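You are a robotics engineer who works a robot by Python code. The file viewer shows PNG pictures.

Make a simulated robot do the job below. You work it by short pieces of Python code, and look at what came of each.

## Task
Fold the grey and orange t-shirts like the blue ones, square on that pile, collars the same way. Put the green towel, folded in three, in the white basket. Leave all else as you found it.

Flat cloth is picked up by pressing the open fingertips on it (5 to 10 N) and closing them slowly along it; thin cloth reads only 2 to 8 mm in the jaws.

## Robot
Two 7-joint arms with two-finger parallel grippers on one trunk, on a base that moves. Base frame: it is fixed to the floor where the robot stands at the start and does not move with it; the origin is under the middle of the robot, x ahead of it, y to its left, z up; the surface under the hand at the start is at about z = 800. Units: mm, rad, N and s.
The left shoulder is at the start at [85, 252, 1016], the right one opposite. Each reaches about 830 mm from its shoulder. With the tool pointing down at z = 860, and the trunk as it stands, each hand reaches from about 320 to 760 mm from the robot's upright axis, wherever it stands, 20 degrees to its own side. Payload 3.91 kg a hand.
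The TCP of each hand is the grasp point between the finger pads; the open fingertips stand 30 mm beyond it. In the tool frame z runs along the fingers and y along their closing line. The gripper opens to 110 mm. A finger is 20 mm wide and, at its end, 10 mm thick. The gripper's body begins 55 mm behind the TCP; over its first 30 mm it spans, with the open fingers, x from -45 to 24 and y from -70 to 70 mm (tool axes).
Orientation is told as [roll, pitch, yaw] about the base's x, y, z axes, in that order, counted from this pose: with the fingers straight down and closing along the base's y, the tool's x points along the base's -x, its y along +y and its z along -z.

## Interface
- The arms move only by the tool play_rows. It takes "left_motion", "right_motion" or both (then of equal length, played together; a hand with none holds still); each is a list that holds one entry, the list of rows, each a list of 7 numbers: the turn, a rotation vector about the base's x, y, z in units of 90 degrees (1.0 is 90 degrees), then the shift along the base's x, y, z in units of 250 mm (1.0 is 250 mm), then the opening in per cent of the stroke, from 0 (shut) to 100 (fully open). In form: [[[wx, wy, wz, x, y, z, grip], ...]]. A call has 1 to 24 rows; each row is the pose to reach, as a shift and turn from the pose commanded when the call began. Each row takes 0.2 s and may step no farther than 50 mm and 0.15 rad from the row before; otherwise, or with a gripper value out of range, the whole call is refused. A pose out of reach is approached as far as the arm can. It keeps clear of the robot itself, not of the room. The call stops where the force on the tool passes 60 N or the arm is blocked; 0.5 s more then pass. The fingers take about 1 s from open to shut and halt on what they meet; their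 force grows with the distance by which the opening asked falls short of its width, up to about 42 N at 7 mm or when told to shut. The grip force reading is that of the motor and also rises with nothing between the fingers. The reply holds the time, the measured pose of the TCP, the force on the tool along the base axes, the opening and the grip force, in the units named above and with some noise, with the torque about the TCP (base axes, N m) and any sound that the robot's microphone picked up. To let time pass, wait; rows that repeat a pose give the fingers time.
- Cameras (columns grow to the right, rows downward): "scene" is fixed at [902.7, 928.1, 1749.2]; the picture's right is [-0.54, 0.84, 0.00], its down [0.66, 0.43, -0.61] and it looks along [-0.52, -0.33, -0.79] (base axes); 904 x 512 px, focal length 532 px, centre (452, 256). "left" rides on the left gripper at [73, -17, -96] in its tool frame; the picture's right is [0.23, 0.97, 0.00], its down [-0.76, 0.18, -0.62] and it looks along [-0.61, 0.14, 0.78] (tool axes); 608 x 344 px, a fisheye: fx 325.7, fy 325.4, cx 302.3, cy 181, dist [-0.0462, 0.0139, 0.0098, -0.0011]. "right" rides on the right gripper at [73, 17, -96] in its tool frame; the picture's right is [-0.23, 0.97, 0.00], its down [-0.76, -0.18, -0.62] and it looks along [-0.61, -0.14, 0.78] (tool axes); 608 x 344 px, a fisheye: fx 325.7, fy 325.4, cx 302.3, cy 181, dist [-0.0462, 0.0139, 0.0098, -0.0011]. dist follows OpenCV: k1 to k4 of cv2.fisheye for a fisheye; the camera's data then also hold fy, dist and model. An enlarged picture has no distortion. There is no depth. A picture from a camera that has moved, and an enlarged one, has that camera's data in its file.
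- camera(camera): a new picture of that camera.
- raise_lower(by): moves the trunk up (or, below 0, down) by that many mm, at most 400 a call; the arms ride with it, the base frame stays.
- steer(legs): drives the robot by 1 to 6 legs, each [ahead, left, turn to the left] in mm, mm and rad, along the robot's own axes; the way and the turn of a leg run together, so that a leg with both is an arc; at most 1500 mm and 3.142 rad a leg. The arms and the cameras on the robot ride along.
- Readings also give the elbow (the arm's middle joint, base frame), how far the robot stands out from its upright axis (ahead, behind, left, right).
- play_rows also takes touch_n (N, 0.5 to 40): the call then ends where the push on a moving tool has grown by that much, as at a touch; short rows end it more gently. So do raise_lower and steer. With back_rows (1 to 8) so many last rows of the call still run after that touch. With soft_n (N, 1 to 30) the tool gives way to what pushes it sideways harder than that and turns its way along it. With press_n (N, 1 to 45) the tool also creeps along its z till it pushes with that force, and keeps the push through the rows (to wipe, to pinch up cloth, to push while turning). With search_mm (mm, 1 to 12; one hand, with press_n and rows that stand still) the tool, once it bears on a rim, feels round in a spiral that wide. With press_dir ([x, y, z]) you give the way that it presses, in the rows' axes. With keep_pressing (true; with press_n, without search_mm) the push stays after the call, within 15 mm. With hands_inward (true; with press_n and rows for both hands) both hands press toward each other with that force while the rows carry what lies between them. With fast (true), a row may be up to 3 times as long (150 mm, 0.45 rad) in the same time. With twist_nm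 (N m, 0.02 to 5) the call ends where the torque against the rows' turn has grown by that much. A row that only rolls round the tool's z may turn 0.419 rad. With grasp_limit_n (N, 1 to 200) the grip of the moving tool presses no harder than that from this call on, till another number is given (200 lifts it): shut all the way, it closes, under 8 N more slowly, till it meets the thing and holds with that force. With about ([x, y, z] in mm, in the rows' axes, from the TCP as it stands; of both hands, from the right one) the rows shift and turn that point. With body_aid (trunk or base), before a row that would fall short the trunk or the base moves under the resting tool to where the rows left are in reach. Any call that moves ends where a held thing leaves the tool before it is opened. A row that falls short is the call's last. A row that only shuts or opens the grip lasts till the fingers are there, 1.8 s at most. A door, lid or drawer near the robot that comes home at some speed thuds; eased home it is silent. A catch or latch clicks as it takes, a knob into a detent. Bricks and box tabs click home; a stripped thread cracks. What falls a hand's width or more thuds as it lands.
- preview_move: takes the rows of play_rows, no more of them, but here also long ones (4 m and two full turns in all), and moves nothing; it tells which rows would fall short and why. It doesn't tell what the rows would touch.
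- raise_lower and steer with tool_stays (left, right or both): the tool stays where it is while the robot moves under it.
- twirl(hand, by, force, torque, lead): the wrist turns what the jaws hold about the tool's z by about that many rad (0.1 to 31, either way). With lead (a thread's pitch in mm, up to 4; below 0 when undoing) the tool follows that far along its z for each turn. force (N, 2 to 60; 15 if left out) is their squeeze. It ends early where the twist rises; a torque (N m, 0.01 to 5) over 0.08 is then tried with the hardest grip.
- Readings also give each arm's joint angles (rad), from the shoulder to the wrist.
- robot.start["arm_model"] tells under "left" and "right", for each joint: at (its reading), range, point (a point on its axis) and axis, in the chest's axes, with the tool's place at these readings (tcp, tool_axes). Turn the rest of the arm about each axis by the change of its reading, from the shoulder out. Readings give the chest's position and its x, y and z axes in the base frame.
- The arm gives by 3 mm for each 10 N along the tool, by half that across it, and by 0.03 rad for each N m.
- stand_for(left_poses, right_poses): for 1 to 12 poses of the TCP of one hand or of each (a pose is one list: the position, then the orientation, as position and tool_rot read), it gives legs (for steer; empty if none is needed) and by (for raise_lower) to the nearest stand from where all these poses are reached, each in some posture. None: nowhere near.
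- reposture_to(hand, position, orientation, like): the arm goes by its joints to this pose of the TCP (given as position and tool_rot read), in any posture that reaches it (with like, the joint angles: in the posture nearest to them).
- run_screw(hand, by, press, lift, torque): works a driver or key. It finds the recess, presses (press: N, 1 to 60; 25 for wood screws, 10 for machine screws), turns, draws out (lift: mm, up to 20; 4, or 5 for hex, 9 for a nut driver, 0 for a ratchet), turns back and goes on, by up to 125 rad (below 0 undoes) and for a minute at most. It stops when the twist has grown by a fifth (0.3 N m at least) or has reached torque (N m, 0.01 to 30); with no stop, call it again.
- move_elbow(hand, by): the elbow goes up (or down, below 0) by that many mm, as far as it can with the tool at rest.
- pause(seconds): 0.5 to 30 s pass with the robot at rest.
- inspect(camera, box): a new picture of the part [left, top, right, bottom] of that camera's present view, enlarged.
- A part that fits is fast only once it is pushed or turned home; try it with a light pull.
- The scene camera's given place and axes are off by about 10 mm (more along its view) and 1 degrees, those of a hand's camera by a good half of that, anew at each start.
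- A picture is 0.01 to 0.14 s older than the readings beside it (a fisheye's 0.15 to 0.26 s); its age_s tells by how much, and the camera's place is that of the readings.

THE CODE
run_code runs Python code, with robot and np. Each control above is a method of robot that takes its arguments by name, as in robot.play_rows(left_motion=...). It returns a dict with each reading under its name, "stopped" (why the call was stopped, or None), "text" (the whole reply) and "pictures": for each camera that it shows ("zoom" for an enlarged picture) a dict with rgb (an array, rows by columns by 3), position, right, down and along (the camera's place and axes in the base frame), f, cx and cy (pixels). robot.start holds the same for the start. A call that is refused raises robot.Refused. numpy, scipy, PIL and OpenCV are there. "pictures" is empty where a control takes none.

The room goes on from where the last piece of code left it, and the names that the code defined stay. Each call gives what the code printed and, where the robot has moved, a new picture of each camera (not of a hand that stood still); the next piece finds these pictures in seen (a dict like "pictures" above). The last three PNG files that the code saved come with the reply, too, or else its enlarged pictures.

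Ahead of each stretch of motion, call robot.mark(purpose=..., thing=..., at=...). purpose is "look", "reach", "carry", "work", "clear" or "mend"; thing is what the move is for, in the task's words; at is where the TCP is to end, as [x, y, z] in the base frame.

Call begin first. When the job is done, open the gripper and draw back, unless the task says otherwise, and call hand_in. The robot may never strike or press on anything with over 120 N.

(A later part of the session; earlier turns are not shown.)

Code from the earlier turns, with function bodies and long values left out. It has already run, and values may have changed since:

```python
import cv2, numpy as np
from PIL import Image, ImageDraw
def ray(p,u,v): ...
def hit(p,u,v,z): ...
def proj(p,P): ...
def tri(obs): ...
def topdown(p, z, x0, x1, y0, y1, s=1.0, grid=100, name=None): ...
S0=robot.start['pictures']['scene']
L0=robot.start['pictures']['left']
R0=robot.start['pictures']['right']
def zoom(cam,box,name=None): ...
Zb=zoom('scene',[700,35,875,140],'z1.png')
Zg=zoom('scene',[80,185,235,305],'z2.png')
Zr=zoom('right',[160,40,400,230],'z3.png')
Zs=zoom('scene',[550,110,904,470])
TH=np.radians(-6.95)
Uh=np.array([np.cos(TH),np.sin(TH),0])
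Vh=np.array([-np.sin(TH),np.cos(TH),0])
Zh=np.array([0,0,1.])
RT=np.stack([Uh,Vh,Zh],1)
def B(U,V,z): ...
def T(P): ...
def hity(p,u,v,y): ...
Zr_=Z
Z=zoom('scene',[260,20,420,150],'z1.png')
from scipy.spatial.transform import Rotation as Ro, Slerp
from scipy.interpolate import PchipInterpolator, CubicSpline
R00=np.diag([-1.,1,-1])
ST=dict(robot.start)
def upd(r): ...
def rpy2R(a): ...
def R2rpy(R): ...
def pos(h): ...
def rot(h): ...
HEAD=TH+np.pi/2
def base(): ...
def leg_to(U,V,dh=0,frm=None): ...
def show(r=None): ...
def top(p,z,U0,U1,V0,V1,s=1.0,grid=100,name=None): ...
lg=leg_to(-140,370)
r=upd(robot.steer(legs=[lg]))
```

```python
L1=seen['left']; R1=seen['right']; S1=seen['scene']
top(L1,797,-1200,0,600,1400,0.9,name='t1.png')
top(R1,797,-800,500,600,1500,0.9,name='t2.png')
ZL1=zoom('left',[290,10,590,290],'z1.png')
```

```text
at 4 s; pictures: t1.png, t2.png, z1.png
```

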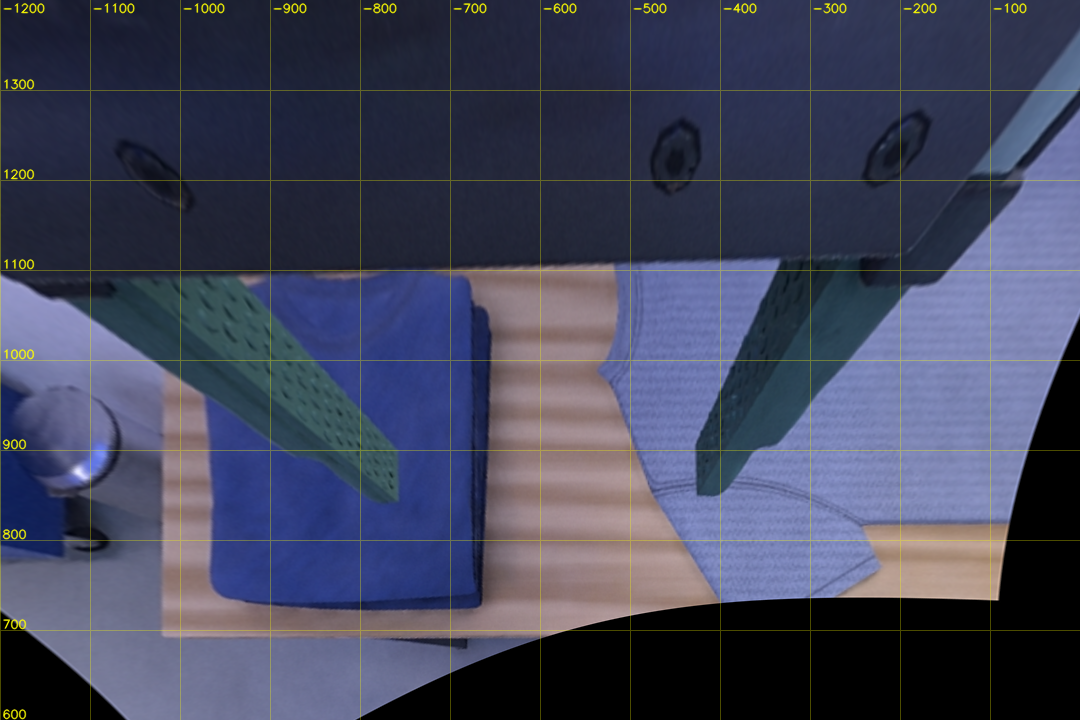

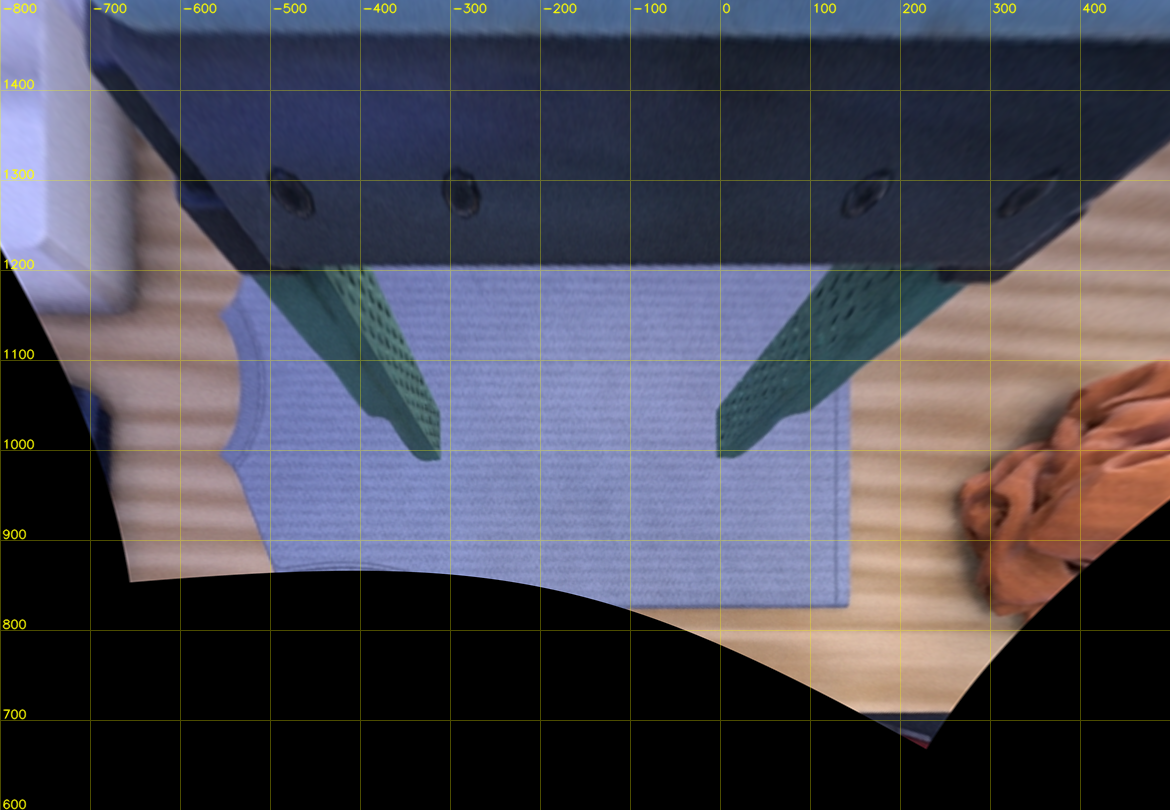

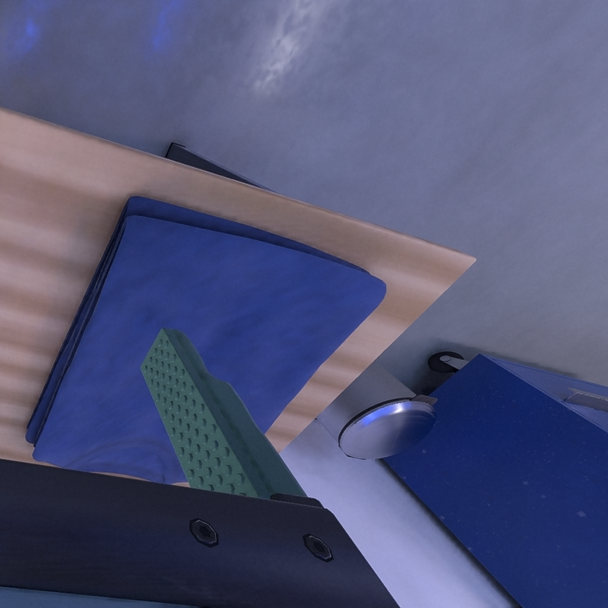

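```python
CAL={'scene':np.zeros(6),'left':np.zeros(6),'right':np.zeros(6)}
def tag(p,cam,st=None):
    p=dict(p); p['cam']=cam; st=st or ST
    p['Rt']=np.eye(3) if cam=='scene' else rpy2R(st[cam+'_tool_rot'])
    if cam!='scene': p['tcp']=np.array(st[cam+'_position'],float)
    return p
def cor(p,cal=None):
    c=(cal or CAL)[p['cam']]; q=dict(p); Rt=p['Rt']
    dR=Rt@Ro.from_rotvec(c[3:]).as_matrix()@Rt.T
    q['position']=np.array(p['position'])+Rt@c[:3]
    for k in('right','down','along'): q[k]=dR@np.array(p[k])
    return q
def zoom(cam,box,name=None):
    r=robot.inspect(camera=cam, box=[int(b) for b in box]); p=tag(r['pictures']['zoom'],cam)
    if name: Image.fromarray(p['rgb']).save(name)
    return p
def snap(cam):
    r=robot.camera(camera=cam); return tag(r['pictures'][cam],cam)
S0=tag(S0,'scene'); Zs=tag(Zs,'scene'); Zb=tag(Zb,'scene'); Zg=tag(Zg,'scene')
L0=tag(L0,'left',robot.start); R0=tag(R0,'right',robot.start); Zr=tag(Zr,'right',robot.start)
L1=tag(L1,'left'); R1=tag(R1,'right'); ZL1=tag(ZL1,'left')
ZL2=zoom('left',[40,0,270,230],'z1.png')
ZR1=zoom('right',[0,0,160,160],'z2.png')
ZR2=zoom('right',[410,30,608,230],'z3.png')
```

```text
at 4 s; pictures: z1.png, z2.png, z3.png
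```

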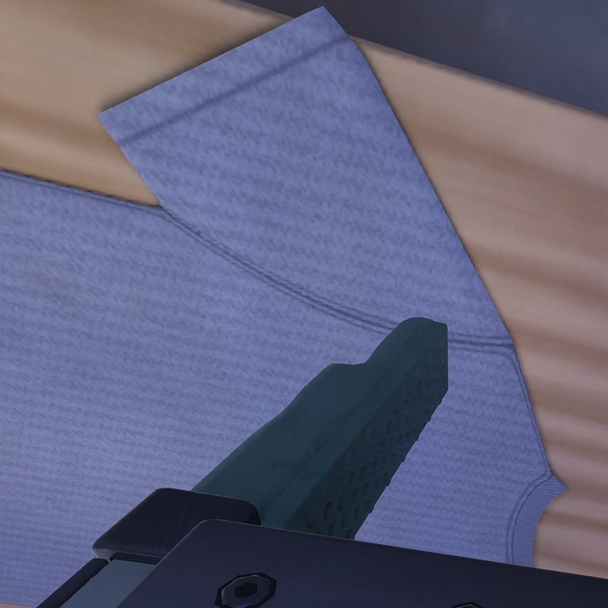

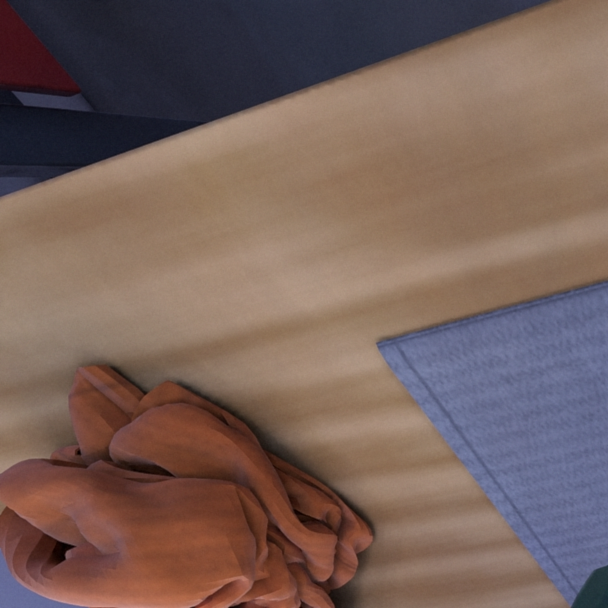

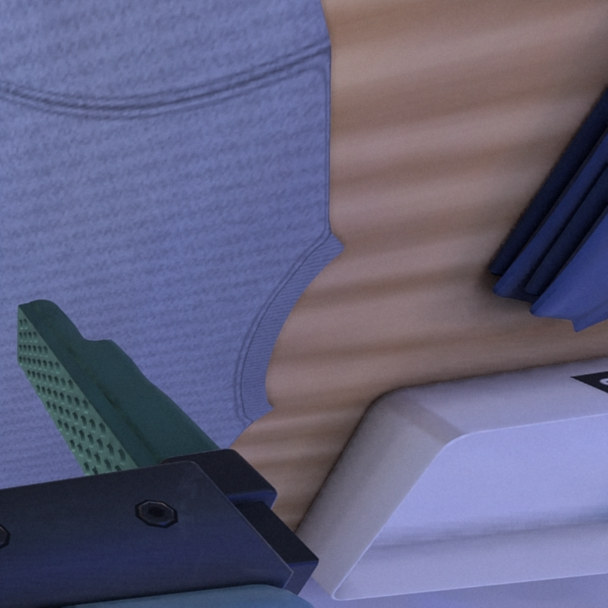

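```python
from scipy.optimize import least_squares
OBS={ # name:(plane, [(pic,u,v,sigma)])
'hemN':('t',[(Zs,436,265,1),(ZR1,376,345,2),(L0,571,48,1)]),
'pitN':('t',[(Zs,565,108,1),(ZL2,160,207,2)]),
'slvN1':('t',[(Zs,536,102,1),(ZL2,98,115,2)]),
'slvN2':('t',[(Zs,529,41,1),(ZL2,324,7,2)]),
'shN':('t',[(Zs,643,49,1.5),(ZL2,513,343,2),(ZR2,331,45,3)]),
'colN':('t',[(Zs,728,64,1),(ZL2,567,488,2),(ZR2,343,246,2)]),
'colF':('t',[(Zs,820,102,1),(ZR2,273,406,2)]),
'tabFL':('t0',[(S0,744,35,1),(ZL1,477,258,2)]),
'tabFR':('t0',[(S0,372,435,1),(L0,367,243,1.5)]),
'wc':('w',[(S0,455,329,1),(L0,436,121,1)]),
's2a':('w',[(S0,412,301,1),(L0,368,102,1)]),
's2b':('w',[(S0,419,319,1),(L0,385,125,1)]),
's1a':('w',[(S0,367,265,1),(L0,266,62,1)]),
's1b':('w',[(S0,371,282,1),(L0,288,88,1)]),
'waist':('w',[(Zg,854,296,3),(R0,419,41,1)]),
'leg':('w',[(S0,177,136,1),(R0,57,19,1.5)]),
'c1':('w',[(S0,226,394,1),(R0,526,177,1.5)]),
'c2':('w',[(S0,237,438,1),(R0,551,183,1.5)]),
'c3':('w',[(S0,278,449,1),(R0,581,172,1.5)]),
}
PLANE0={'t':797.,'w':800.}
EXTRA=[]  # (pic,u,v,sigma,point in base)
def bundle(zfix=None,verbose=True):
    names=list(OBS); pics={}
    for n in names:
        for p,u,v,s in OBS[n][1]:
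            if p['cam']!='scene': pics.setdefault((p['cam'],tuple(np.round(p['tcp']/3))),len(pics))
    x0=[0]*18+[797,800]+[0]*(6*len(pics))
    for n in names:
        p,u,v,s=OBS[n][1][-1]
        x0+=list(hit(p,u,v,797) if OBS[n][0] else tri([(o[0],o[1],o[2]) for o in OBS[n][1]])[0])
    k0=20+6*len(pics)
    def f(x):
        cal={'scene':x[0:6],'left':x[6:12],'right':x[12:18]}; res=[]
        res+=list(x[0:3]/10)+list(x[3:6]/0.015)
        for o in(6,12): res+=list(x[o:o+3]/4)+list(x[o+3:o+6]/0.009)
        res+=[(x[19]-800)/10]
        if zfix: res+=[(x[18]-zfix)/1.5]
        for j in range(len(pics)): res+=list(x[20+6*j:23+6*j]/1.5)+list(x[23+6*j:26+6*j]/0.003)
        for i,n in enumerate(names):
            X=x[k0+3*i:k0+3+3*i]; pl=OBS[n][0]
            if pl: res.append((X[2]-{'t':x[18]+2,'t0':x[18],'w':x[19]+1}[pl])/1.5)
            for p,u,v,s in OBS[n][1]:
                c=dict(cal)
                if p['cam']!='scene':
                    j=pics[(p['cam'],tuple(np.round(p['tcp']/3)))]; c[p['cam']]=cal[p['cam']]+x[20+6*j:26+6*j]
                res+=list((proj(cor(p,c),X)-[u,v])/s)
        for p,u,v,s,X in EXTRA: res+=list((proj(cor(p,cal),X)-[u,v])/s)
        return np.array(res)
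    sol=least_squares(f,np.array(x0,float),x_scale=[1,1,1,.001,.001,.001]*3+[1,1]+[1,1,1,.001,.001,.001]*len(pics)+[1]*(3*len(names)),loss='soft_l1')
    x=sol.x; cal={'scene':x[0:6],'left':x[6:12],'right':x[12:18]}
    if verbose:
        for c in cal: print(c,cal[c][:3],np.round(np.degrees(cal[c][3:]),2).tolist())
        print('z',x[18:20],'cost',sol.cost)
        for i,n in enumerate(names):
            X=x[k0+3*i:k0+3+3*i]
            print(n,T(X),[np.round(T(hit(cor(p,cal),u,v,X[2])-X)[:2],0).tolist() for p,u,v,s in OBS[n][1]])
    return cal,x[18]
cal,zt=bundle(); CAL.update(cal)
```

```text
scene [ -2.9  -6.7 -12.9] [0.16, -0.85, 0.53]
left [-2.7  4.1  1.3] [-0.66, -0.58, -0.13]
right [ 0.8 -1.6 -5.4] [0.98, -0.01, 0.07]
z [795.5 794.9] cost 14.195931805039168
hemN [159.8 825.6 797.9] [[0.0, -1.0], [0.0, 1.0], [-0.0, 0.0]]
pitN [-254.8  821.   797.8] [[-0.0, -0.0], [1.0, 0.0]]
slvN1 [-235.6  775.3  797.8] [[-1.0, 0.0], [1.0, -0.0]]
slvN2 [-372.   690.   797.4] [[0.0, -1.0], [0.0, -0.0]]
shN [-486.3  859.3  797.5] [[0.0, 1.0], [0.0, -1.0], [0.0, -0.0]]
colN [-547.4  994.2  797.2] [[2.0, -0.0], [-0.0, 1.0], [1.0, -1.0]]
colF [-550.  1149.8  797.4] [[-1.0, 0.0], [2.0, -3.0]]
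tabFL [-1037.4   699.3   795.5] [[0.0, 1.0], [1.0, -1.0]]
tabFR [637.1 706.8 795.2] [[-0.0, 1.0], [-0.0, -4.0]]
wc [376.1 679.7 794.5] [[3.0, 3.0], [-1.0, -2.0]]
s2a [388.  573.1 796.5] [[-1.0, -1.0], [0.0, -0.0]]
s2b [410.  611.4 796. ] [[-1.0, 1.0], [0.0, -1.0]]
s1a [383.3 434.3 796.3] [[-1.0, -1.0], [-0.0, -0.0]]
s1b [407.9 471.4 795.7] [[0.0, 1.0], [-0.0, -1.0]]
waist [527.5 214.  795.4] [[-0.0, 1.0], [0.0, 1.0]]
leg [ 409.5 -262.8  795.9] [[2.0, -3.0], [-2.0, 3.0]]
c1 [759.1 446.7 796.4] [[-1.0, -0.0], [4.0, 3.0]]
c2 [793.9 529.7 795.6] [[1.0, -0.0], [-8.0, -2.0]]
c3 [760.1 601.  796.6] [[-0.0, -0.0], [5.0, 8.0]]
at 4 s; pictures: none, as the robot has not moved
```

```python
ZT=796.
def H(p,u,v,z=None): return T(hit(cor(p),u,v,ZT+1 if z is None else z))
def TR(*obs):
    X,res=tri([(cor(p),u,v) for p,u,v in obs]); return T(X),res
for n,(u,v) in dict(hemN=(436,265),hemF=(789,488),pitN=(565,108),slvN1=(536,102),slvN2=(529,41),shN=(643,49),colN=(728,64),colF=(820,102),shF=(893,160),pitF=(882,264)).items():
    print(n,H(Zs,u,v))
print('colR top',TR((Zb,761,446),(ZR2,577,332)))
print('shR top',TR((Zb,660,463),(ZR2,532,314),(ZL1,33,460)))
print('shR low',TR((Zb,612,495),(ZR2,495,292),(ZL1,26,441)))
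print('foldR top',TR((Zb,82,246),(ZL1,127,216)))
print('foldR low',TR((Zb,52,264),(ZL1,130,197)))
print('foldL top',TR((Zb,262,37),(ZL1,386,287)))
a=top(cor(Zb),826,-1050,-600,680,1160,1.6,grid=50)
b=top(cor(ZL1),826,-1050,-600,680,1160,1.6,grid=50)
Image.fromarray(np.hstack([a,b])).save('t1.png')
top(cor(S0),797,-1100,700,600,1600,0.7,name='t2.png')
```

```text
hemN [159.5 824.5 797. ]
hemF [ 157.  1323.7  797. ]
pitN [-256.1  820.6  797. ]
slvN1 [-237.1  775.6  797. ]
slvN2 [-372.1  689.3  797. ]
shN [-486.5  860.2  797. ]
colN [-546.1  994.1  797. ]
colF [-551.7 1150.2  797. ]
shF [-489.5 1281.   797. ]
pitF [-262.1 1321.8  797. ]
colR top (array([-739.8, 1096.1,  820.2]), array([0.8, 0.8]))
shR top (array([-677.9, 1061.2,  831.9]), array([3.2, 1.2, 3.7]))
shR low (array([-666.2, 1050.1,  811.3]), array([2.2, 1. , 2.9]))
foldR top (array([-670.9,  743.3,  824.4]), array([0.3, 0.3]))
foldR low (array([-672.9,  731.7,  805.7]), array([0.5, 0.5]))
foldL top (array([-934.2,  739.7,  831.8]), array([0.4, 0.4]))
at 4 s; pictures: t1.png, t2.png
```

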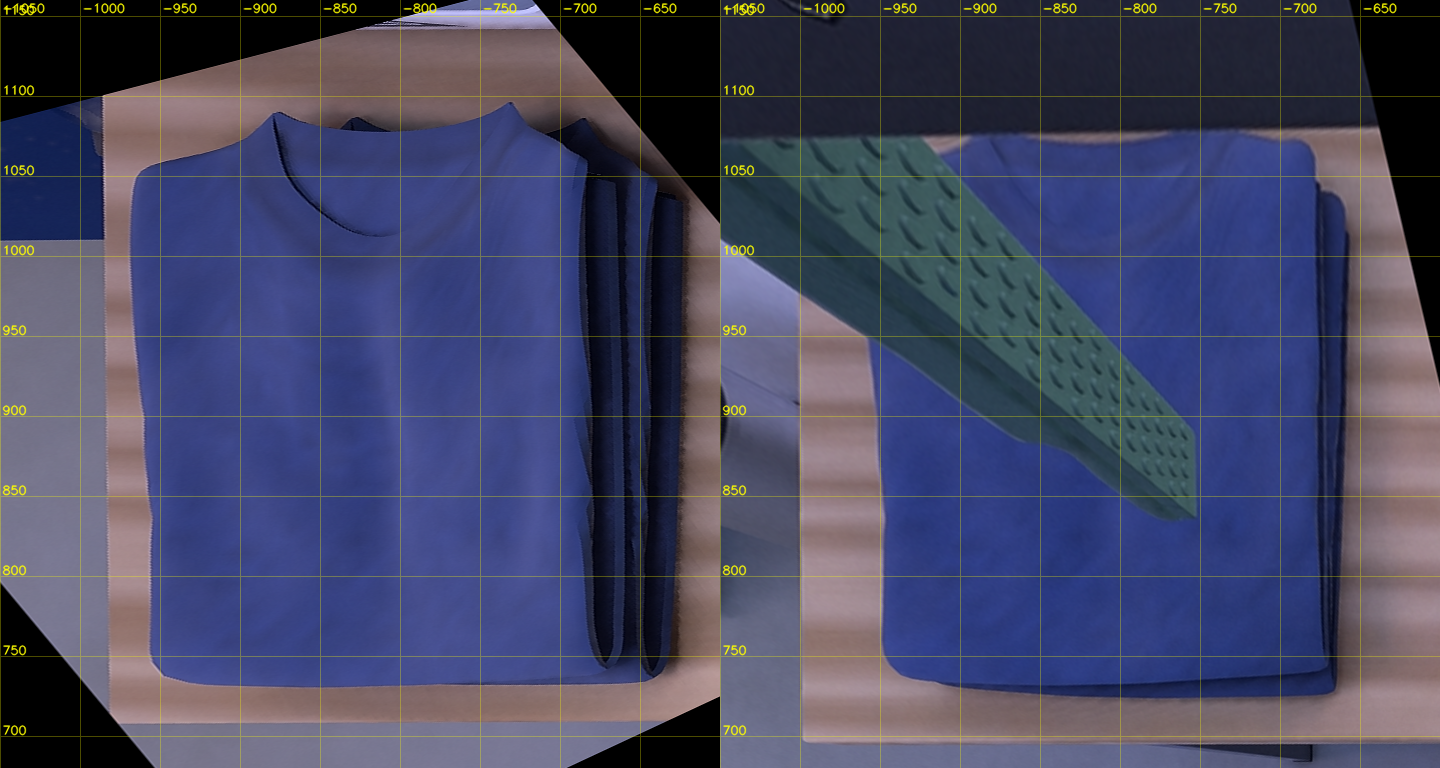

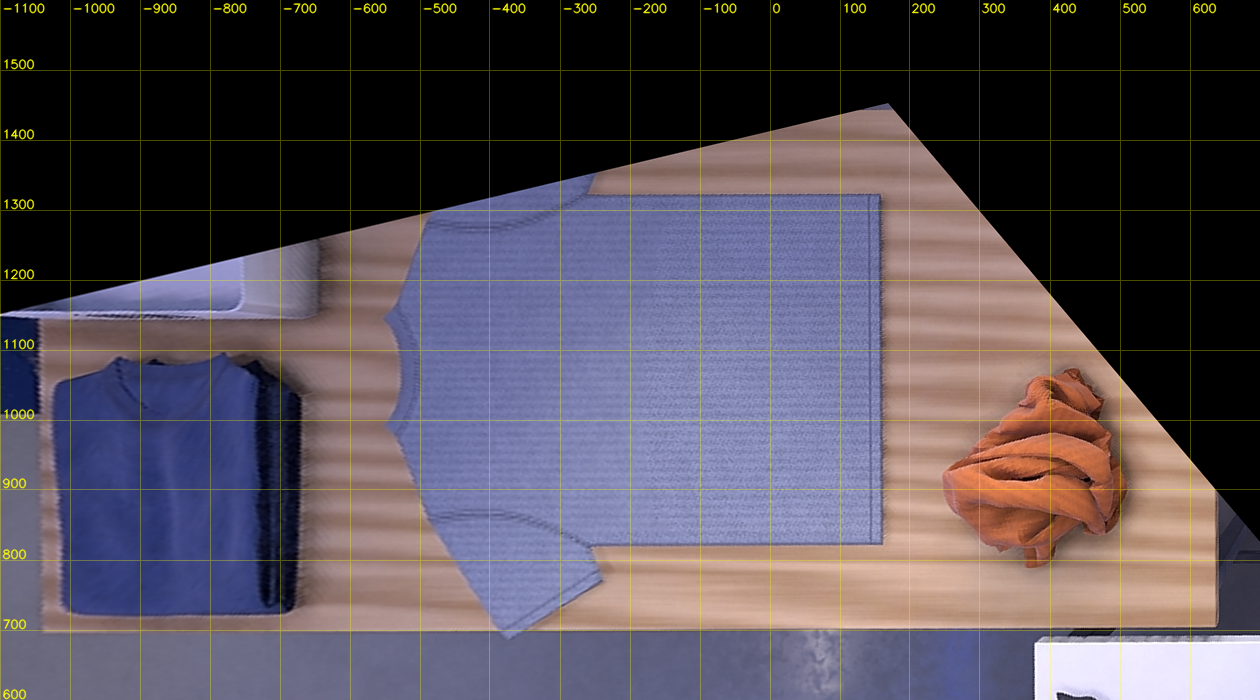

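```python
def Rx(a): return Ro.from_euler('x',a,degrees=True).as_matrix()
def Ry(a): return Ro.from_euler('y',a,degrees=True).as_matrix()
def Rz(a): return Ro.from_euler('z',a,degrees=True).as_matrix()
def ori(yaw=0,tilt=0,side=0):
    # room-frame tool rotation; yaw 0 = camera toward the robot, closing along U; tilt>0 fingers point ahead
    return Rz(90+yaw)@Ry(-tilt)@Rx(side)@R00
GRIP={'left':100.,'right':100.}
def Rr(h): return RT.T@rot(h)
def tip(h): return T(pos(h))+30*Rr(h)[:,2]
def mm(g): return g/1.1
def curve(h,wps,ts=None):
    # wps: [(tip UVz, R room or None, grip % or None)], starts from the present pose
    P=[tip(h)]; R=[Rr(h)]; G=[GRIP[h]]
    for w in wps:
        P.append(P[-1] if w[0] is None else np.array(w[0],float)); R.append(R[-1] if len(w)<2 or w[1] is None else w[1]); G.append(G[-1] if len(w)<3 or w[2] is None else w[2])
    P=np.array(P)
    if ts is None:
        d=[max(np.linalg.norm(P[i+1]-P[i]),330*Ro.from_matrix(R[i+1]@R[i].T).magnitude(),5) for i in range(len(P)-1)]
        ts=np.r_[0,np.cumsum(d)]
    ts=np.array(ts,float)/ts[-1]
    fp=PchipInterpolator(ts,P,axis=0); sl=Slerp(ts,Ro.from_matrix(np.array(R)))
    return lambda s:(fp(s),sl(np.clip(s,0,1)).as_matrix(),float(np.interp(s,ts,G)))
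def ease(n,e=0.25):
    t=np.arange(1,n+1)/n
    if e<=0: return t
    v=1/(1-e)
    return np.where(t<e,v*t*t/(2*e),np.where(t>1-e,1-v*(1-t)**2/(2*e),v*(t-e/2)))
def mkrows(h,poses):
    p0=pos(h); R0_=rot(h); rows=[]
    for P,R,g in poses:
        w=Ro.from_matrix(RT@R@R0_.T).as_rotvec()/(np.pi/2); d=(RT@(P-30*R[:,2])-p0)/250
        rows.append([float(a) for a in w]+[float(a) for a in d]+[float(np.clip(g,0,100))])
    return rows
def steps(h,poses):
    Q=[(T(pos(h)),Rr(h))]+[(P-30*R[:,2],R) for P,R,g in poses]
    return max(np.linalg.norm(Q[i+1][0]-Q[i][0]) for i in range(len(poses))),max(Ro.from_matrix(Q[i+1][1]@Q[i][1].T).magnitude() for i in range(len(poses)))
def sample(cv,step=45,rstep=0.14,e=0.2,nmin=1):
    for n in range(nmin,300):
        ps={h:[c(s) for s in ease(n,e if n>3 else 0)] for h,c in cv.items()}
        if all(steps(h,ps[h])[0]<=step and steps(h,ps[h])[1]<=rstep for h in ps): return ps
def preview(ps):
    n=len(next(iter(ps.values()))); idx=np.unique(np.round(np.linspace(0,n-1,min(n,24))).astype(int))
    return robot.preview_move(**{h+'_motion':[mkrows(h,[ps[h][i] for i in idx])] for h in ps})['text']
def play(ps,**kw):
    n=len(next(iter(ps.values()))); k=int(np.ceil(n/24)); cuts=np.round(np.linspace(0,n,k+1)).astype(int)
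    for a,b in zip(cuts[:-1],cuts[1:]):
        r=upd(robot.play_rows(**{h+'_motion':[mkrows(h,ps[h][a:b])] for h in ps},**kw))
        for h in ps: GRIP[h]=ps[h][b-1][2]
        extra=[l for l in r['text'].split('\n') if not l.startswith(('t:','left_','right_','trunk travel','robot x','stands out','chest '))]
        if extra: print('NOTE',extra)
        if r['stopped']: print('STOPPED',r['stopped']); break
    return r
def go(left=None,right=None,step=45,rstep=0.14,e=0.2,nmin=1,dry=False,ts=None,force=False,**kw):
    cv={h:(w if callable(w) else curve(h,w,ts)) for h,w in(('left',left),('right',right)) if w is not None}
    ps=sample(cv,step,rstep,e,nmin); t=preview(ps)
    if dry or ('every row is in reach' not in t and not force):
        print('rows',len(next(iter(ps.values()))),t)
        if not dry: raise RuntimeError('not moved')
        return ps
    return play(ps,**kw)
def mark(p,thing,at): robot.mark(purpose=p,thing=thing,at=[float(a) for a in B(*at)])
def st():
    for h in('left','right'):
        R=Rr(h)
        print(h,'tip',tip(h),'z',np.round(R[:,2],2).tolist(),'y',np.round(R[:,1],2).tolist(),'F',T(ST[h+'_force']),'gap',ST[h+'_finger_gap'],'gf',ST[h+'_gripper_force'],'q',np.round(ST[h+'_joint angles'],2).tolist(),'elb',np.round(T(ST[h+'_elbow'])))
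    print('base',base(),'chest',T(ST['chest position']),'t',ST['t'],'trunk',ST['trunk travel left (down, up)'])
mark('reach','grey t-shirt',(-366,720,850))
r=go(left=[((-420,725,920),ori(),60),((-366,720,820),ori(),mm(40))],right=[((60,845,920),ori(),60),((127,837,820),ori(),mm(40))])
st()
```

```text
NOTE ["left joints allow a turn about the tool's z of: [4.363, -1.745]", "right joints allow a turn about the tool's z of: [5.061, -0.873]"]
left tip [-366.2  720.   820.2] z [-0.0, -0.01, -1.0] y [-1.0, 0.0, 0.0] F [-0.2 -0.   0.2] gap 41.8 gf 0.1 q [-0.13, 2.38, 0.74, 2.45, 1.84, -1.04, 1.34] elb [-620.  634. 1191.]
right tip [126.8 836.8 820.2] z [-0.0, 0.0, -1.0] y [-1.0, -0.0, 0.0] F [-0.1 -0.2  0.3] gap 38.9 gf 0.1 q [2.4, 1.06, -1.76, 2.07, -1.48, 1.52, -2.12] elb [ 373.  651. 1052.]
base [-147.   370.     0.9] chest [-150.7  438.3 1027.7] t 7.3 trunk [-276.0, 238.0]
at 7 s; pictures: scene, right, left
```

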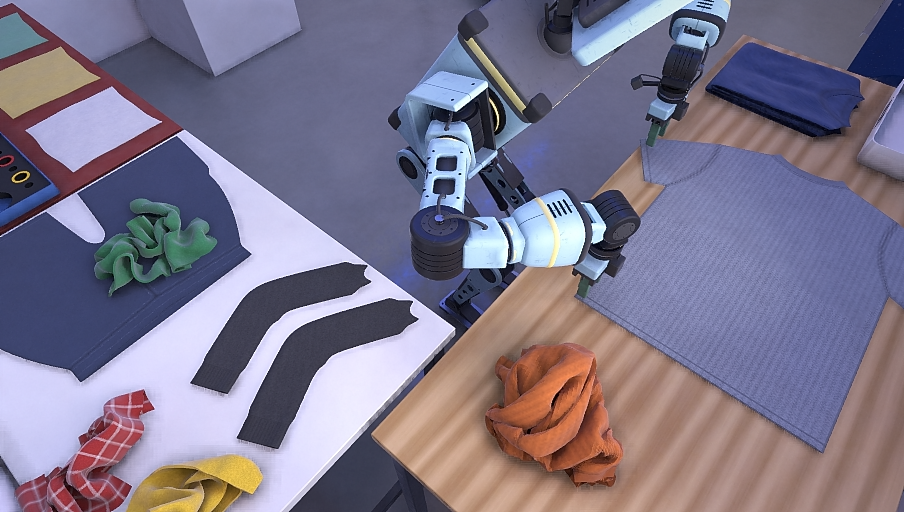

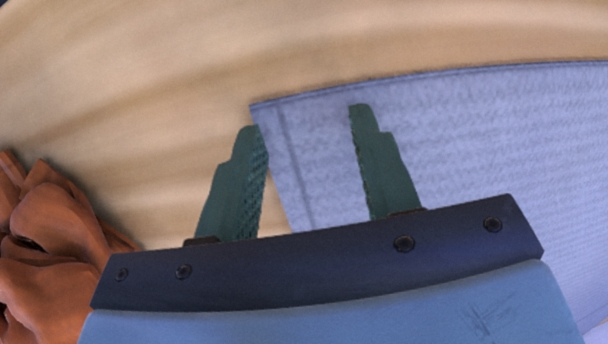

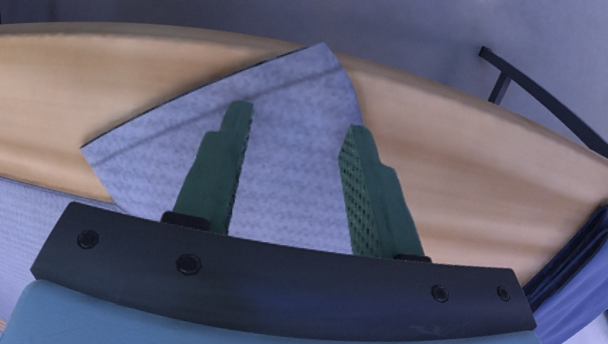

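```python
def fingers_on(p,h,gap=None,z=None,im=None):
    im=p['rgb'].copy() if im is None else im; q=cor(p); R=rot(h); g=(gap or ST[h+'_finger_gap'])/2
    for sg in(1,-1):
        C=np.array([pos(h)+R@np.array([x,sg*y,30]) for x,y in((10,g),(-10,g),(-10,g+10),(10,g+10))])
        cv2.polylines(im,[np.round(proj(q,C)).astype(np.int32)],True,(255,0,0),1,cv2.LINE_AA)
        if z is not None:
            C2=C+R[:,2]*((z-C[:,2])/R[2,2])[:,None]
            cv2.polylines(im,[np.round(proj(q,C2)).astype(np.int32)],True,(255,255,0),1,cv2.LINE_AA)
    return im
ZL3=zoom('left',[200,20,400,220]); ZR3=zoom('right',[210,40,410,240])
Image.fromarray(np.hstack([fingers_on(ZL3,'left',z=797),fingers_on(ZR3,'right',z=797)])).save('z1.png')
L3=snap('left'); R3=snap('right')
print(H(L3,323,42),H(L3,80,147),H(R3,249,104))
```

```text
[-372.9  684.8  797. ] [-236.5  770.8  797. ] [157.6 826.  797. ]
at 7 s; pictures: z1.png
```

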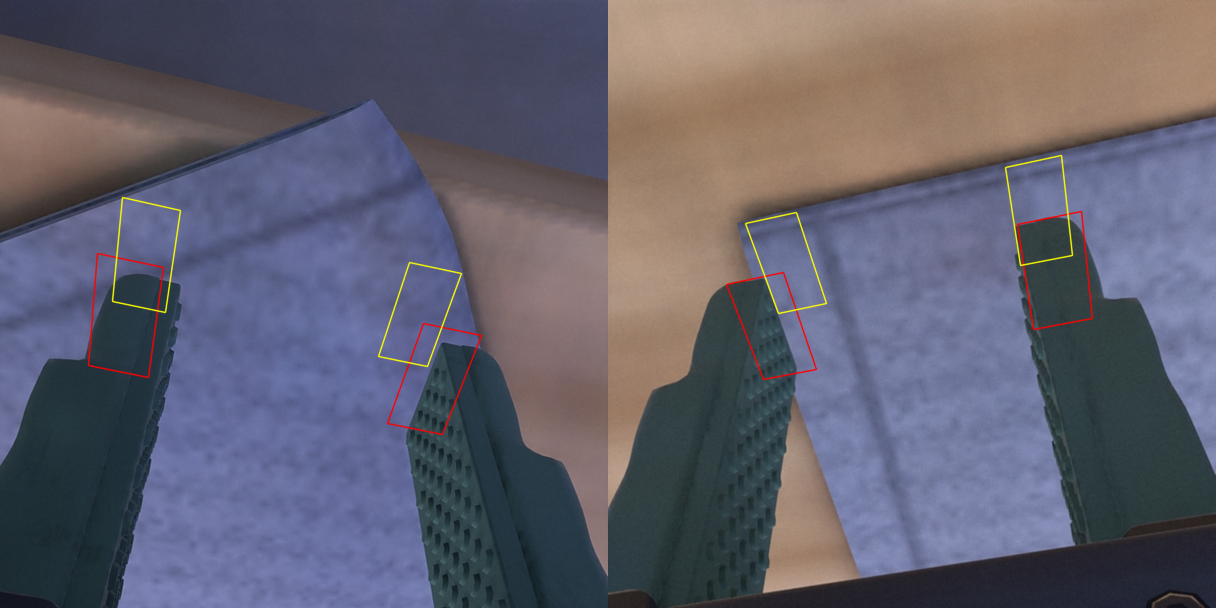

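```python
def fc(p,x,y): return p['tcp']+p['Rt']@np.array([x,y,30.])
gl=41.8/2; gr=38.9/2
EXTRA[:]=[(ZL3,443,343,4,fc(ZL3,10,gl)),(ZL3,405,437,4,fc(ZL3,-10,gl)),(ZL3,181,284,4,fc(ZL3,10,-gl)),
(ZR3,157,279,4,fc(ZR3,10,-gr)),(ZR3,189,370,4,fc(ZR3,-10,-gr)),(ZR3,408,227,4,fc(ZR3,10,gr)),
(ZL2,447,323,3,fc(ZL2,10,-55.1)),(ZL2,447,388,3,fc(ZL2,-10,-55.1)),(ZL1,163,329,3,fc(ZL1,10,55.1)),(ZL1,140,368,3,fc(ZL1,-10,55.1)),
(ZR2,19,305,3,fc(ZR2,10,55.1)),(ZR2,18,358,3,fc(ZR2,-10,55.1)),(Zr,120,333,3,fc(Zr,10,-55.1)),(Zr,155,400,3,fc(Zr,-10,-55.1))]
OBS['hemN'][1].append((ZR3,129,223,3)); OBS['slvN2'][1].append((ZL3,373,100,3)); OBS['slvN1'][1].append((L3,80,147,1.5))
cal,zt=bundle(); CAL.update(cal)
print([np.round(proj(cor(p),X)-[u,v]).tolist() for p,u,v,s,X in EXTRA])
Image.fromarray(np.hstack([fingers_on(ZL3,'left',z=zt+2),fingers_on(ZR3,'right',z=zt+2)])).save('z1.png')
```

```text
scene [ -9.3  -7.7 -15. ] [0.13, -0.88, 0.67]
left [-1.5 -0.   1.7] [-0.82, -0.4, -0.35]
right [ 1.4  0.7 -6.8] [1.04, 0.15, -0.02]
z [797.3 796.4] cost 31.010107902548725
hemN [156.3 823.9 799.8] [[2.0, -2.0], [1.0, 1.0], [-0.0, -3.0], [-1.0, 1.0]]
pitN [-255.1  817.2  799.6] [[-0.0, -0.0], [1.0, 1.0]]
slvN1 [-236.   771.7  799.4] [[-1.0, 0.0], [1.0, 1.0], [-0.0, -5.0]]
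slvN2 [-370.4  686.7  799. ] [[-1.0, -1.0], [1.0, 1.0], [1.0, -4.0]]
shN [-485.   855.   799.5] [[0.0, 1.0], [1.0, -0.0], [-2.0, 2.0]]
colN [-546.2  988.8  799.1] [[2.0, -0.0], [0.0, 1.0], [-1.0, 2.0]]
colF [-549.4 1143.6  799.1] [[-1.0, 0.0], [1.0, -1.0]]
tabFL [-1033.9   694.1   797.2] [[1.0, 1.0], [1.0, 0.0]]
tabFR [632.8 705.6 796.9] [[-0.0, 1.0], [-2.0, -6.0]]
wc [372.9 677.8 795.9] [[3.0, 3.0], [-1.0, -4.0]]
s2a [385.  571.5 797.9] [[-1.0, -1.0], [-0.0, -2.0]]
s2b [406.9 609.8 797.3] [[-1.0, 1.0], [-0.0, -3.0]]
s1a [380.7 433.  797.7] [[-1.0, -1.0], [-0.0, -2.0]]
s1b [405.  470.1 797.1] [[0.0, 1.0], [-1.0, -2.0]]
waist [525.1 214.9 797.1] [[-0.0, 1.0], [1.0, 1.0]]
leg [ 408.3 -261.8  797.3] [[2.0, -2.0], [-2.0, 3.0]]
c1 [755.1 446.7 797.9] [[-1.0, -0.0], [4.0, 4.0]]
c2 [789.5 529.4 797. ] [[1.0, -0.0], [-8.0, -1.0]]
c3 [755.7 600.3 798.1] [[-0.0, -0.0], [5.0, 9.0]]
[[-2.0, -5.0], [-1.0, -0.0], [3.0, -0.0], [8.0, -3.0], [9.0, 2.0], [-12.0, 2.0], [-1.0, 1.0], [0.0, 5.0], [-0.0, -4.0], [-0.0, -1.0], [1.0, -0.0], [2.0, 6.0], [-3.0, -6.0], [-0.0, 1.0]]
at 7 s; pictures: z1.png
```

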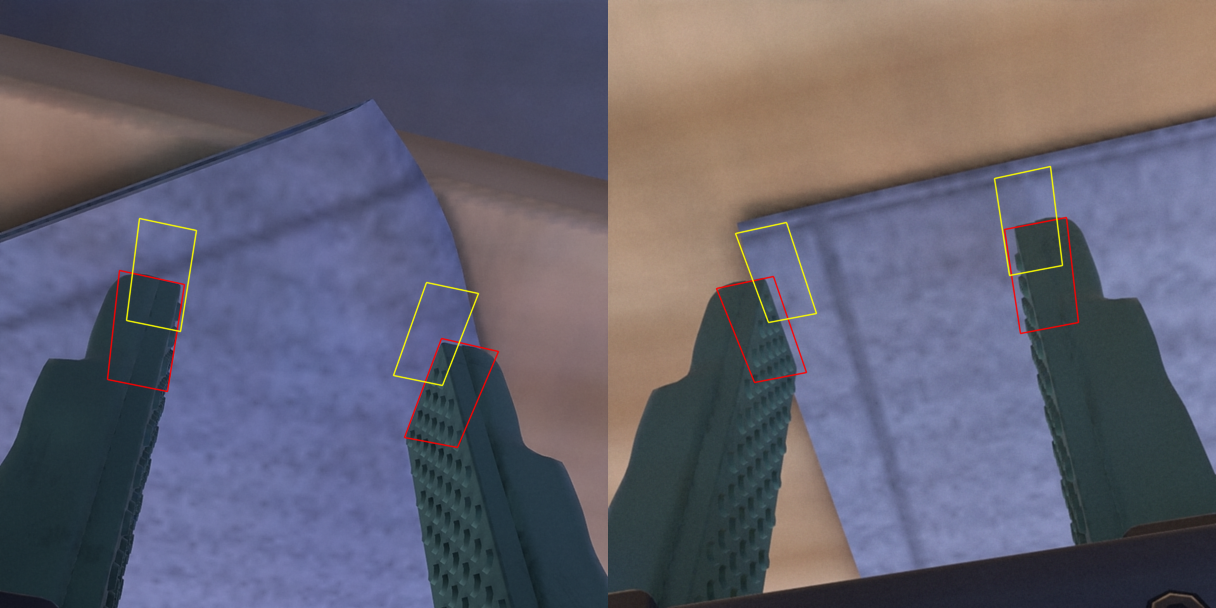

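```python
ZT=798.
def pinch(left=None,right=None,N=7,nd=2,dwell=4,nc=6,hold=2,z0=None,**kw):
    # each: dict(at=tip UVz just over the cloth, shift=UV shift while closing)
    ps={}
    for h,d in(('left',left),('right',right)):
        if d is None: continue
        P0=tip(h); P1=np.array(d['at'],float); R=d.get('R',Rr(h)); g=GRIP[h]; sh=np.r_[np.array(d.get('shift',(0,0)),float),0]
        L=[(P0+(P1-P0)*s,R,g) for s in np.arange(1,nd+1)/nd]+[(P1,R,g)]*dwell
        L+=[(P1+sh*s,R,g*(1-s)) for s in np.arange(1,nc+1)/nc]+[(P1+sh,R,0)]*hold
        ps[h]=L
    return play(ps,press_n=N,**kw)
mark('work','grey t-shirt',(-365,719,828))
r=pinch(left=dict(at=(-364,719,806)),right=dict(at=(126,836,806),shift=(-18,0)))
st()
ZL4=zoom('left',[200,20,400,220]); ZR4=zoom('right',[210,40,410,240])
Image.fromarray(np.hstack([ZL4['rgb'],ZR4['rgb']])).save('z1.png')
```

```text
NOTE ["left joints allow a turn about the tool's z of: [4.363, -1.571]", "right joints allow a turn about the tool's z of: [5.061, -0.873]"]
left tip [-363.   719.2  800.4] z [0.0, 0.0, -1.0] y [-1.0, -0.0, 0.0] F [0.3 1.  9.9] gap 3.2 gf 42.0 q [-0.18, 2.42, 0.71, 2.46, 1.76, -0.98, 1.4] elb [-613.  647. 1186.]
right tip [109.1 836.2 804.5] z [-0.0, 0.0, -1.0] y [-1.0, -0.0, -0.0] F [2.  0.3 6.5] gap 3.2 gf 42.2 q [2.36, 1.01, -1.76, 2.08, -1.51, 1.49, -2.07] elb [ 364.  664. 1046.]
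base [-147.   370.     0.9] chest [-150.5  437.8 1027.8] t 10.3 trunk [-276.0, 238.0]
at 10 s; pictures: scene, right, left, z1.png
```

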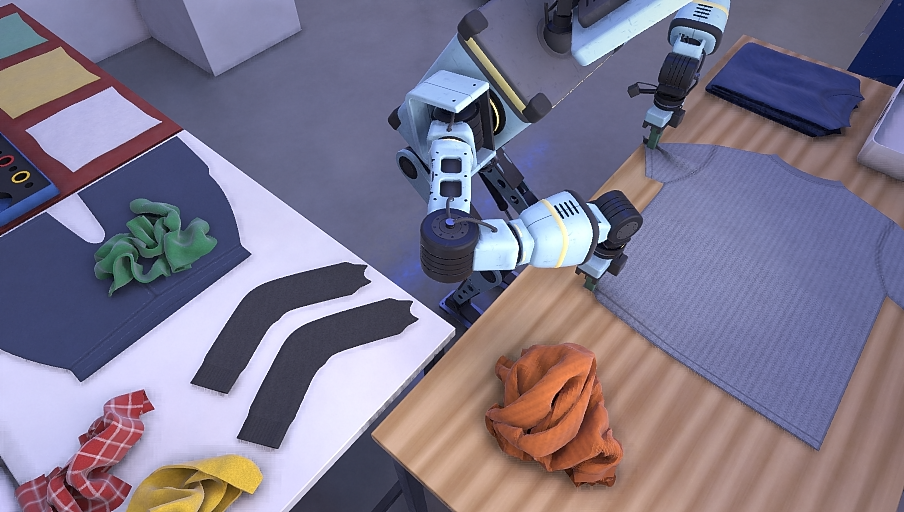

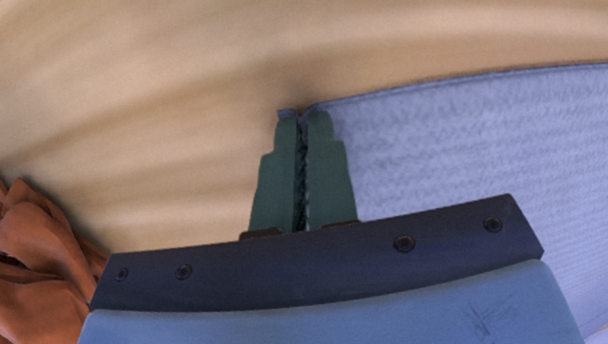

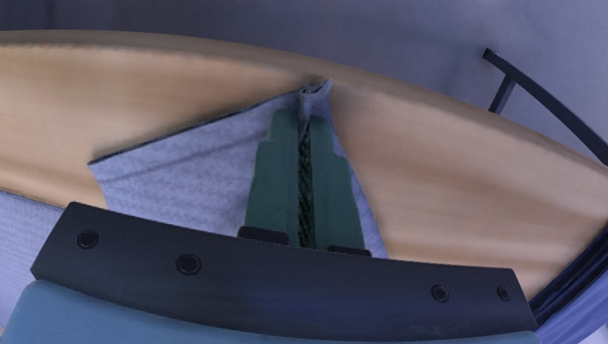

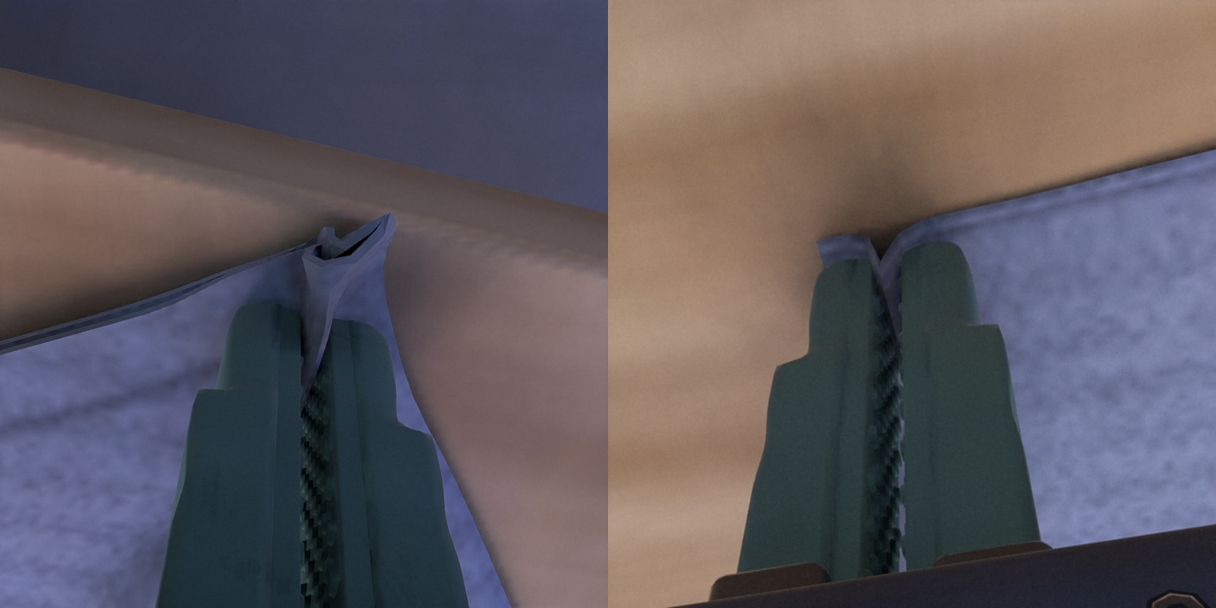

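```python
mark('work','grey t-shirt',(-363,930,1022))
r=go(left=[((-363,780,885),ori(0,-3)),((-363,860,958),ori(0,-8)),((-363,930,992),ori(0,-12))],
     right=[((110,860,842),ori(0,-6)),((111,895,873),ori(0,-14)),((112,932,888),ori(0,-22))],ts=[0,1,2,2.8],step=32)
st()
S2=snap('scene')
def hitU(p,u,v,U):
    q=cor(p); d=T(ray(q,u,v)); o=T(q['position']); return o+d*(U-o[0])/d[0]
Z=zoom('scene',[540,60,904,470],'z1.png')
```

```text
rows 13 left hand would fall short: row 11, 12, 13 (row 11: joint 2 at its end (1 is at the shoulder); short by 9.0 mm and 0.0 rad; another posture of the arm reaches the last pose; with body_aid the robot looks for a place from which the rows are in reach)
Traceback (most recent call last):
  File "code17", line 3, in <module>
    r=go(left=[((-363,780,885),ori(0,-3)),((-363,860,958),ori(0,-8)),((-363,930,992),ori(0,-12))],
  File "code13", line 59, in go
    if not dry: raise RuntimeError('not moved')
                ^^^^^^^^^^^^^^^^^^^^^^^^^^^^^^^
RuntimeError: not moved
at 10 s; pictures: scene
```

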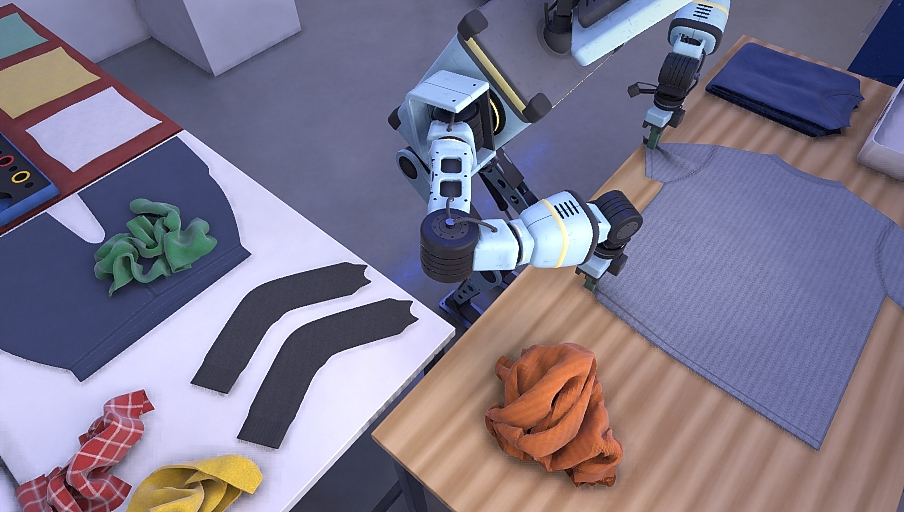

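```python
AM=robot.start['arm_model']
def fk(h,q):
    m=AM[h]; R=np.eye(3); t=np.zeros(3); pts=[]
    for i in range(7):
        a=np.array(m['axis'][i]); a=a/np.linalg.norm(a); p=np.array(m['point'][i]); pts.append(R@p+t)
        Ri=Ro.from_rotvec(a*(q[i]-m['at'][i])).as_matrix()
        t=t+R@(p-Ri@p); R=R@Ri
    return R@np.array(m['tcp'])+t, R@np.array(m['tool_axes']).T, np.array(pts)
def chest(U=None,V=None,dh=None,dz=0):
    C=np.array(ST['chest axes']).T; c=np.array(ST['chest position'],float); C=RT.T@C; c=T(c)
    if U is not None:
        b=base(); D=Rz(dh-b[2]); c=np.array([U,V,0])+D@(c-np.array([b[0],b[1],0])); C=D@C
    return c+[0,0,dz],C
def ik(h,P,R,q0,ch=None,w=1.0):
    c,C=ch or chest(); Pt=C.T@(np.array(P,float)-30*R[:,2]-c); Rt=C.T@R; rg=np.array(AM[h]['range']); q0=np.array(q0,float)
    def f(q):
        p,r,_=fk(h,q); return np.r_[p-Pt,300*Ro.from_matrix(r@Rt.T).as_rotvec(),w*(q-q0)]
    s=least_squares(f,np.clip(q0,rg[:,0]+.06,rg[:,1]-.06),bounds=(rg[:,0]+.03,rg[:,1]-.03))
    return s.x,np.linalg.norm(s.fun[:6]),c+C@fk(h,s.x)[2][3]
for h in('left','right'):
    c,C=chest(); p,r,_=fk(h,ST[h+'_joint angles']); print(c+C@p,T(pos(h)))
ch=chest(-60,545,-10)
for P,R in(((-363,900,980),ori(0,-10)),((-363,1130,810),ori(0,-25))):
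    q,e,el=ik('left',P,R,ST['left_joint angles'],ch); print(np.round(q,2).tolist(),round(e,1),el)
for P,R in(((112,930,885),ori(0,-20)),((112,1015,810),ori(0,-45)),((125,1310,803),ori(0,32))):
    q,e,el=ik('right',P,R,ST['right_joint angles'],ch); print(np.round(q,2).tolist(),round(e,1),el)
q,e,el=ik('left',(-370,1425,800),ori(0,38),[2.2,0.3,1.2,0.8,1.2,1,0],ch); print(np.round(q,2).tolist(),round(e,1),el)
def hitU(p,u,v,U):
    q=cor(p); d=T(ray(q,u,v)); o=T(q['position']); return o+d*(U-o[0])/d[0]
Z=zoom('scene',[370,0,660,260],'z1.png')
```

```text
[-363.2  718.6  830.2] [-363.   719.2  830.4]
[109.  836.2 834.3] [109.1 836.  834.5]
[0.27, 1.78, 0.9, 2.26, 2.26, -1.93, 1.11] 0.0 [-604.   773.2 1096.9]
[-0.56, 2.37, 0.81, 1.24, 2.2, -1.64, 0.43] 0.0 [-468.6  946.2 1096.2]
[2.42, 0.5, -1.64, 1.84, -1.03, 1.7, -1.96] 0.0 [ 382.4  856.5 1087.3]
[2.24, 0.12, -1.89, 0.97, -0.86, 1.98, -2.45] 0.0 [ 269.4  912.1 1026.8]
[2.21, 0.08, -1.77, 0.8, -1.74, 0.98, -2.49] 0.0 [ 254.6  915.  1021.1]
[2.2, -0.02, 1.84, 0.67, 1.72, 0.84, 2.51] 0.0 [-261.  1003.7 1014. ]
at 10 s; pictures: z1.png
```

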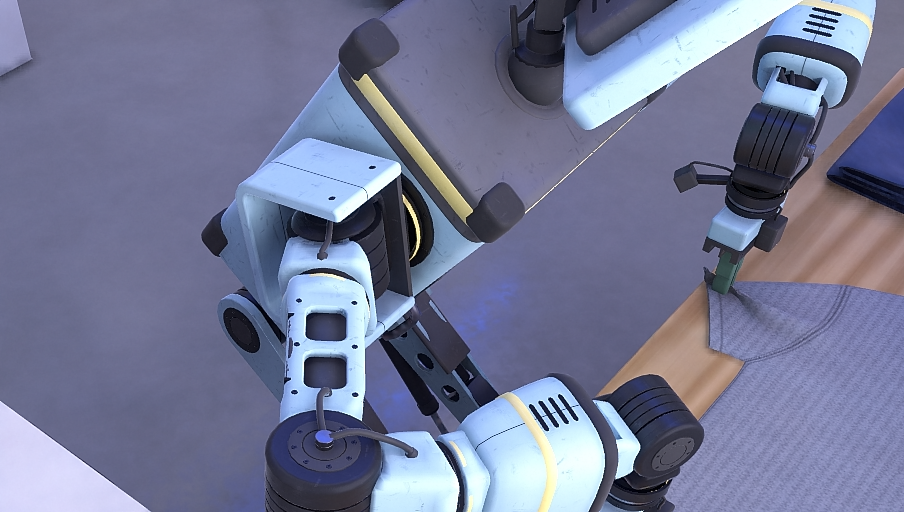

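```python
a=hitU(Z,515,215,-5); b=hitU(Z,362,35,-5); c=hitU(Z,210,235,-5)
print('torso corners rel. base',[np.round(x-[0,370,0]) for x in(a,b,c,a+c-b)])
mark('work','grey t-shirt',(-363,885,1005))
r=go(left=[((-363,775,880),ori(0,-2)),((-363,835,940),ori(0,-4)),((-363,885,975),ori(0,-6))],
     right=[((110,858,840),ori(0,-6)),((111,886,868),ori(0,-13)),((112,915,885),ori(0,-20))],ts=[0,1,1.9,2.6],step=32)
st()
Z=zoom('scene',[540,60,904,470],'z1.png')
```

```text
torso corners rel. base [array([  -5.,  227., 1066.]), array([  -5.,   25., 1183.]), array([  -5., -237.,  802.]), array([ -5., -35., 685.])]
NOTE ["left joints allow a turn about the tool's z of: [4.014, -2.094]", "right joints allow a turn about the tool's z of: [5.585, -0.524]"]
left tip [-364.2  884.7  972.1] z [0.0, -0.1, -0.99] y [-1.0, 0.0, -0.0] F [ 0.3 -0.3 -0.3] gap 2.9 gf 41.5 q [-0.29, 2.54, 1.11, 1.59, 2.19, -1.6, 0.83] elb [-574.  680. 1187.]
right tip [110.2 914.6 881.8] z [0.0, -0.34, -0.94] y [-1.0, 0.0, -0.0] F [-0.2 -0.2 -0.3] gap 3.2 gf 42.4 q [2.4, 0.68, -1.7, 1.36, -1.18, 1.88, -2.41] elb [ 282.  735. 1072.]
base [-147.   370.     0.9] chest [-150.6  438.4 1027.8] t 12.8 trunk [-276.0, 238.0]
at 13 s; pictures: scene, right, left, z1.png
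```

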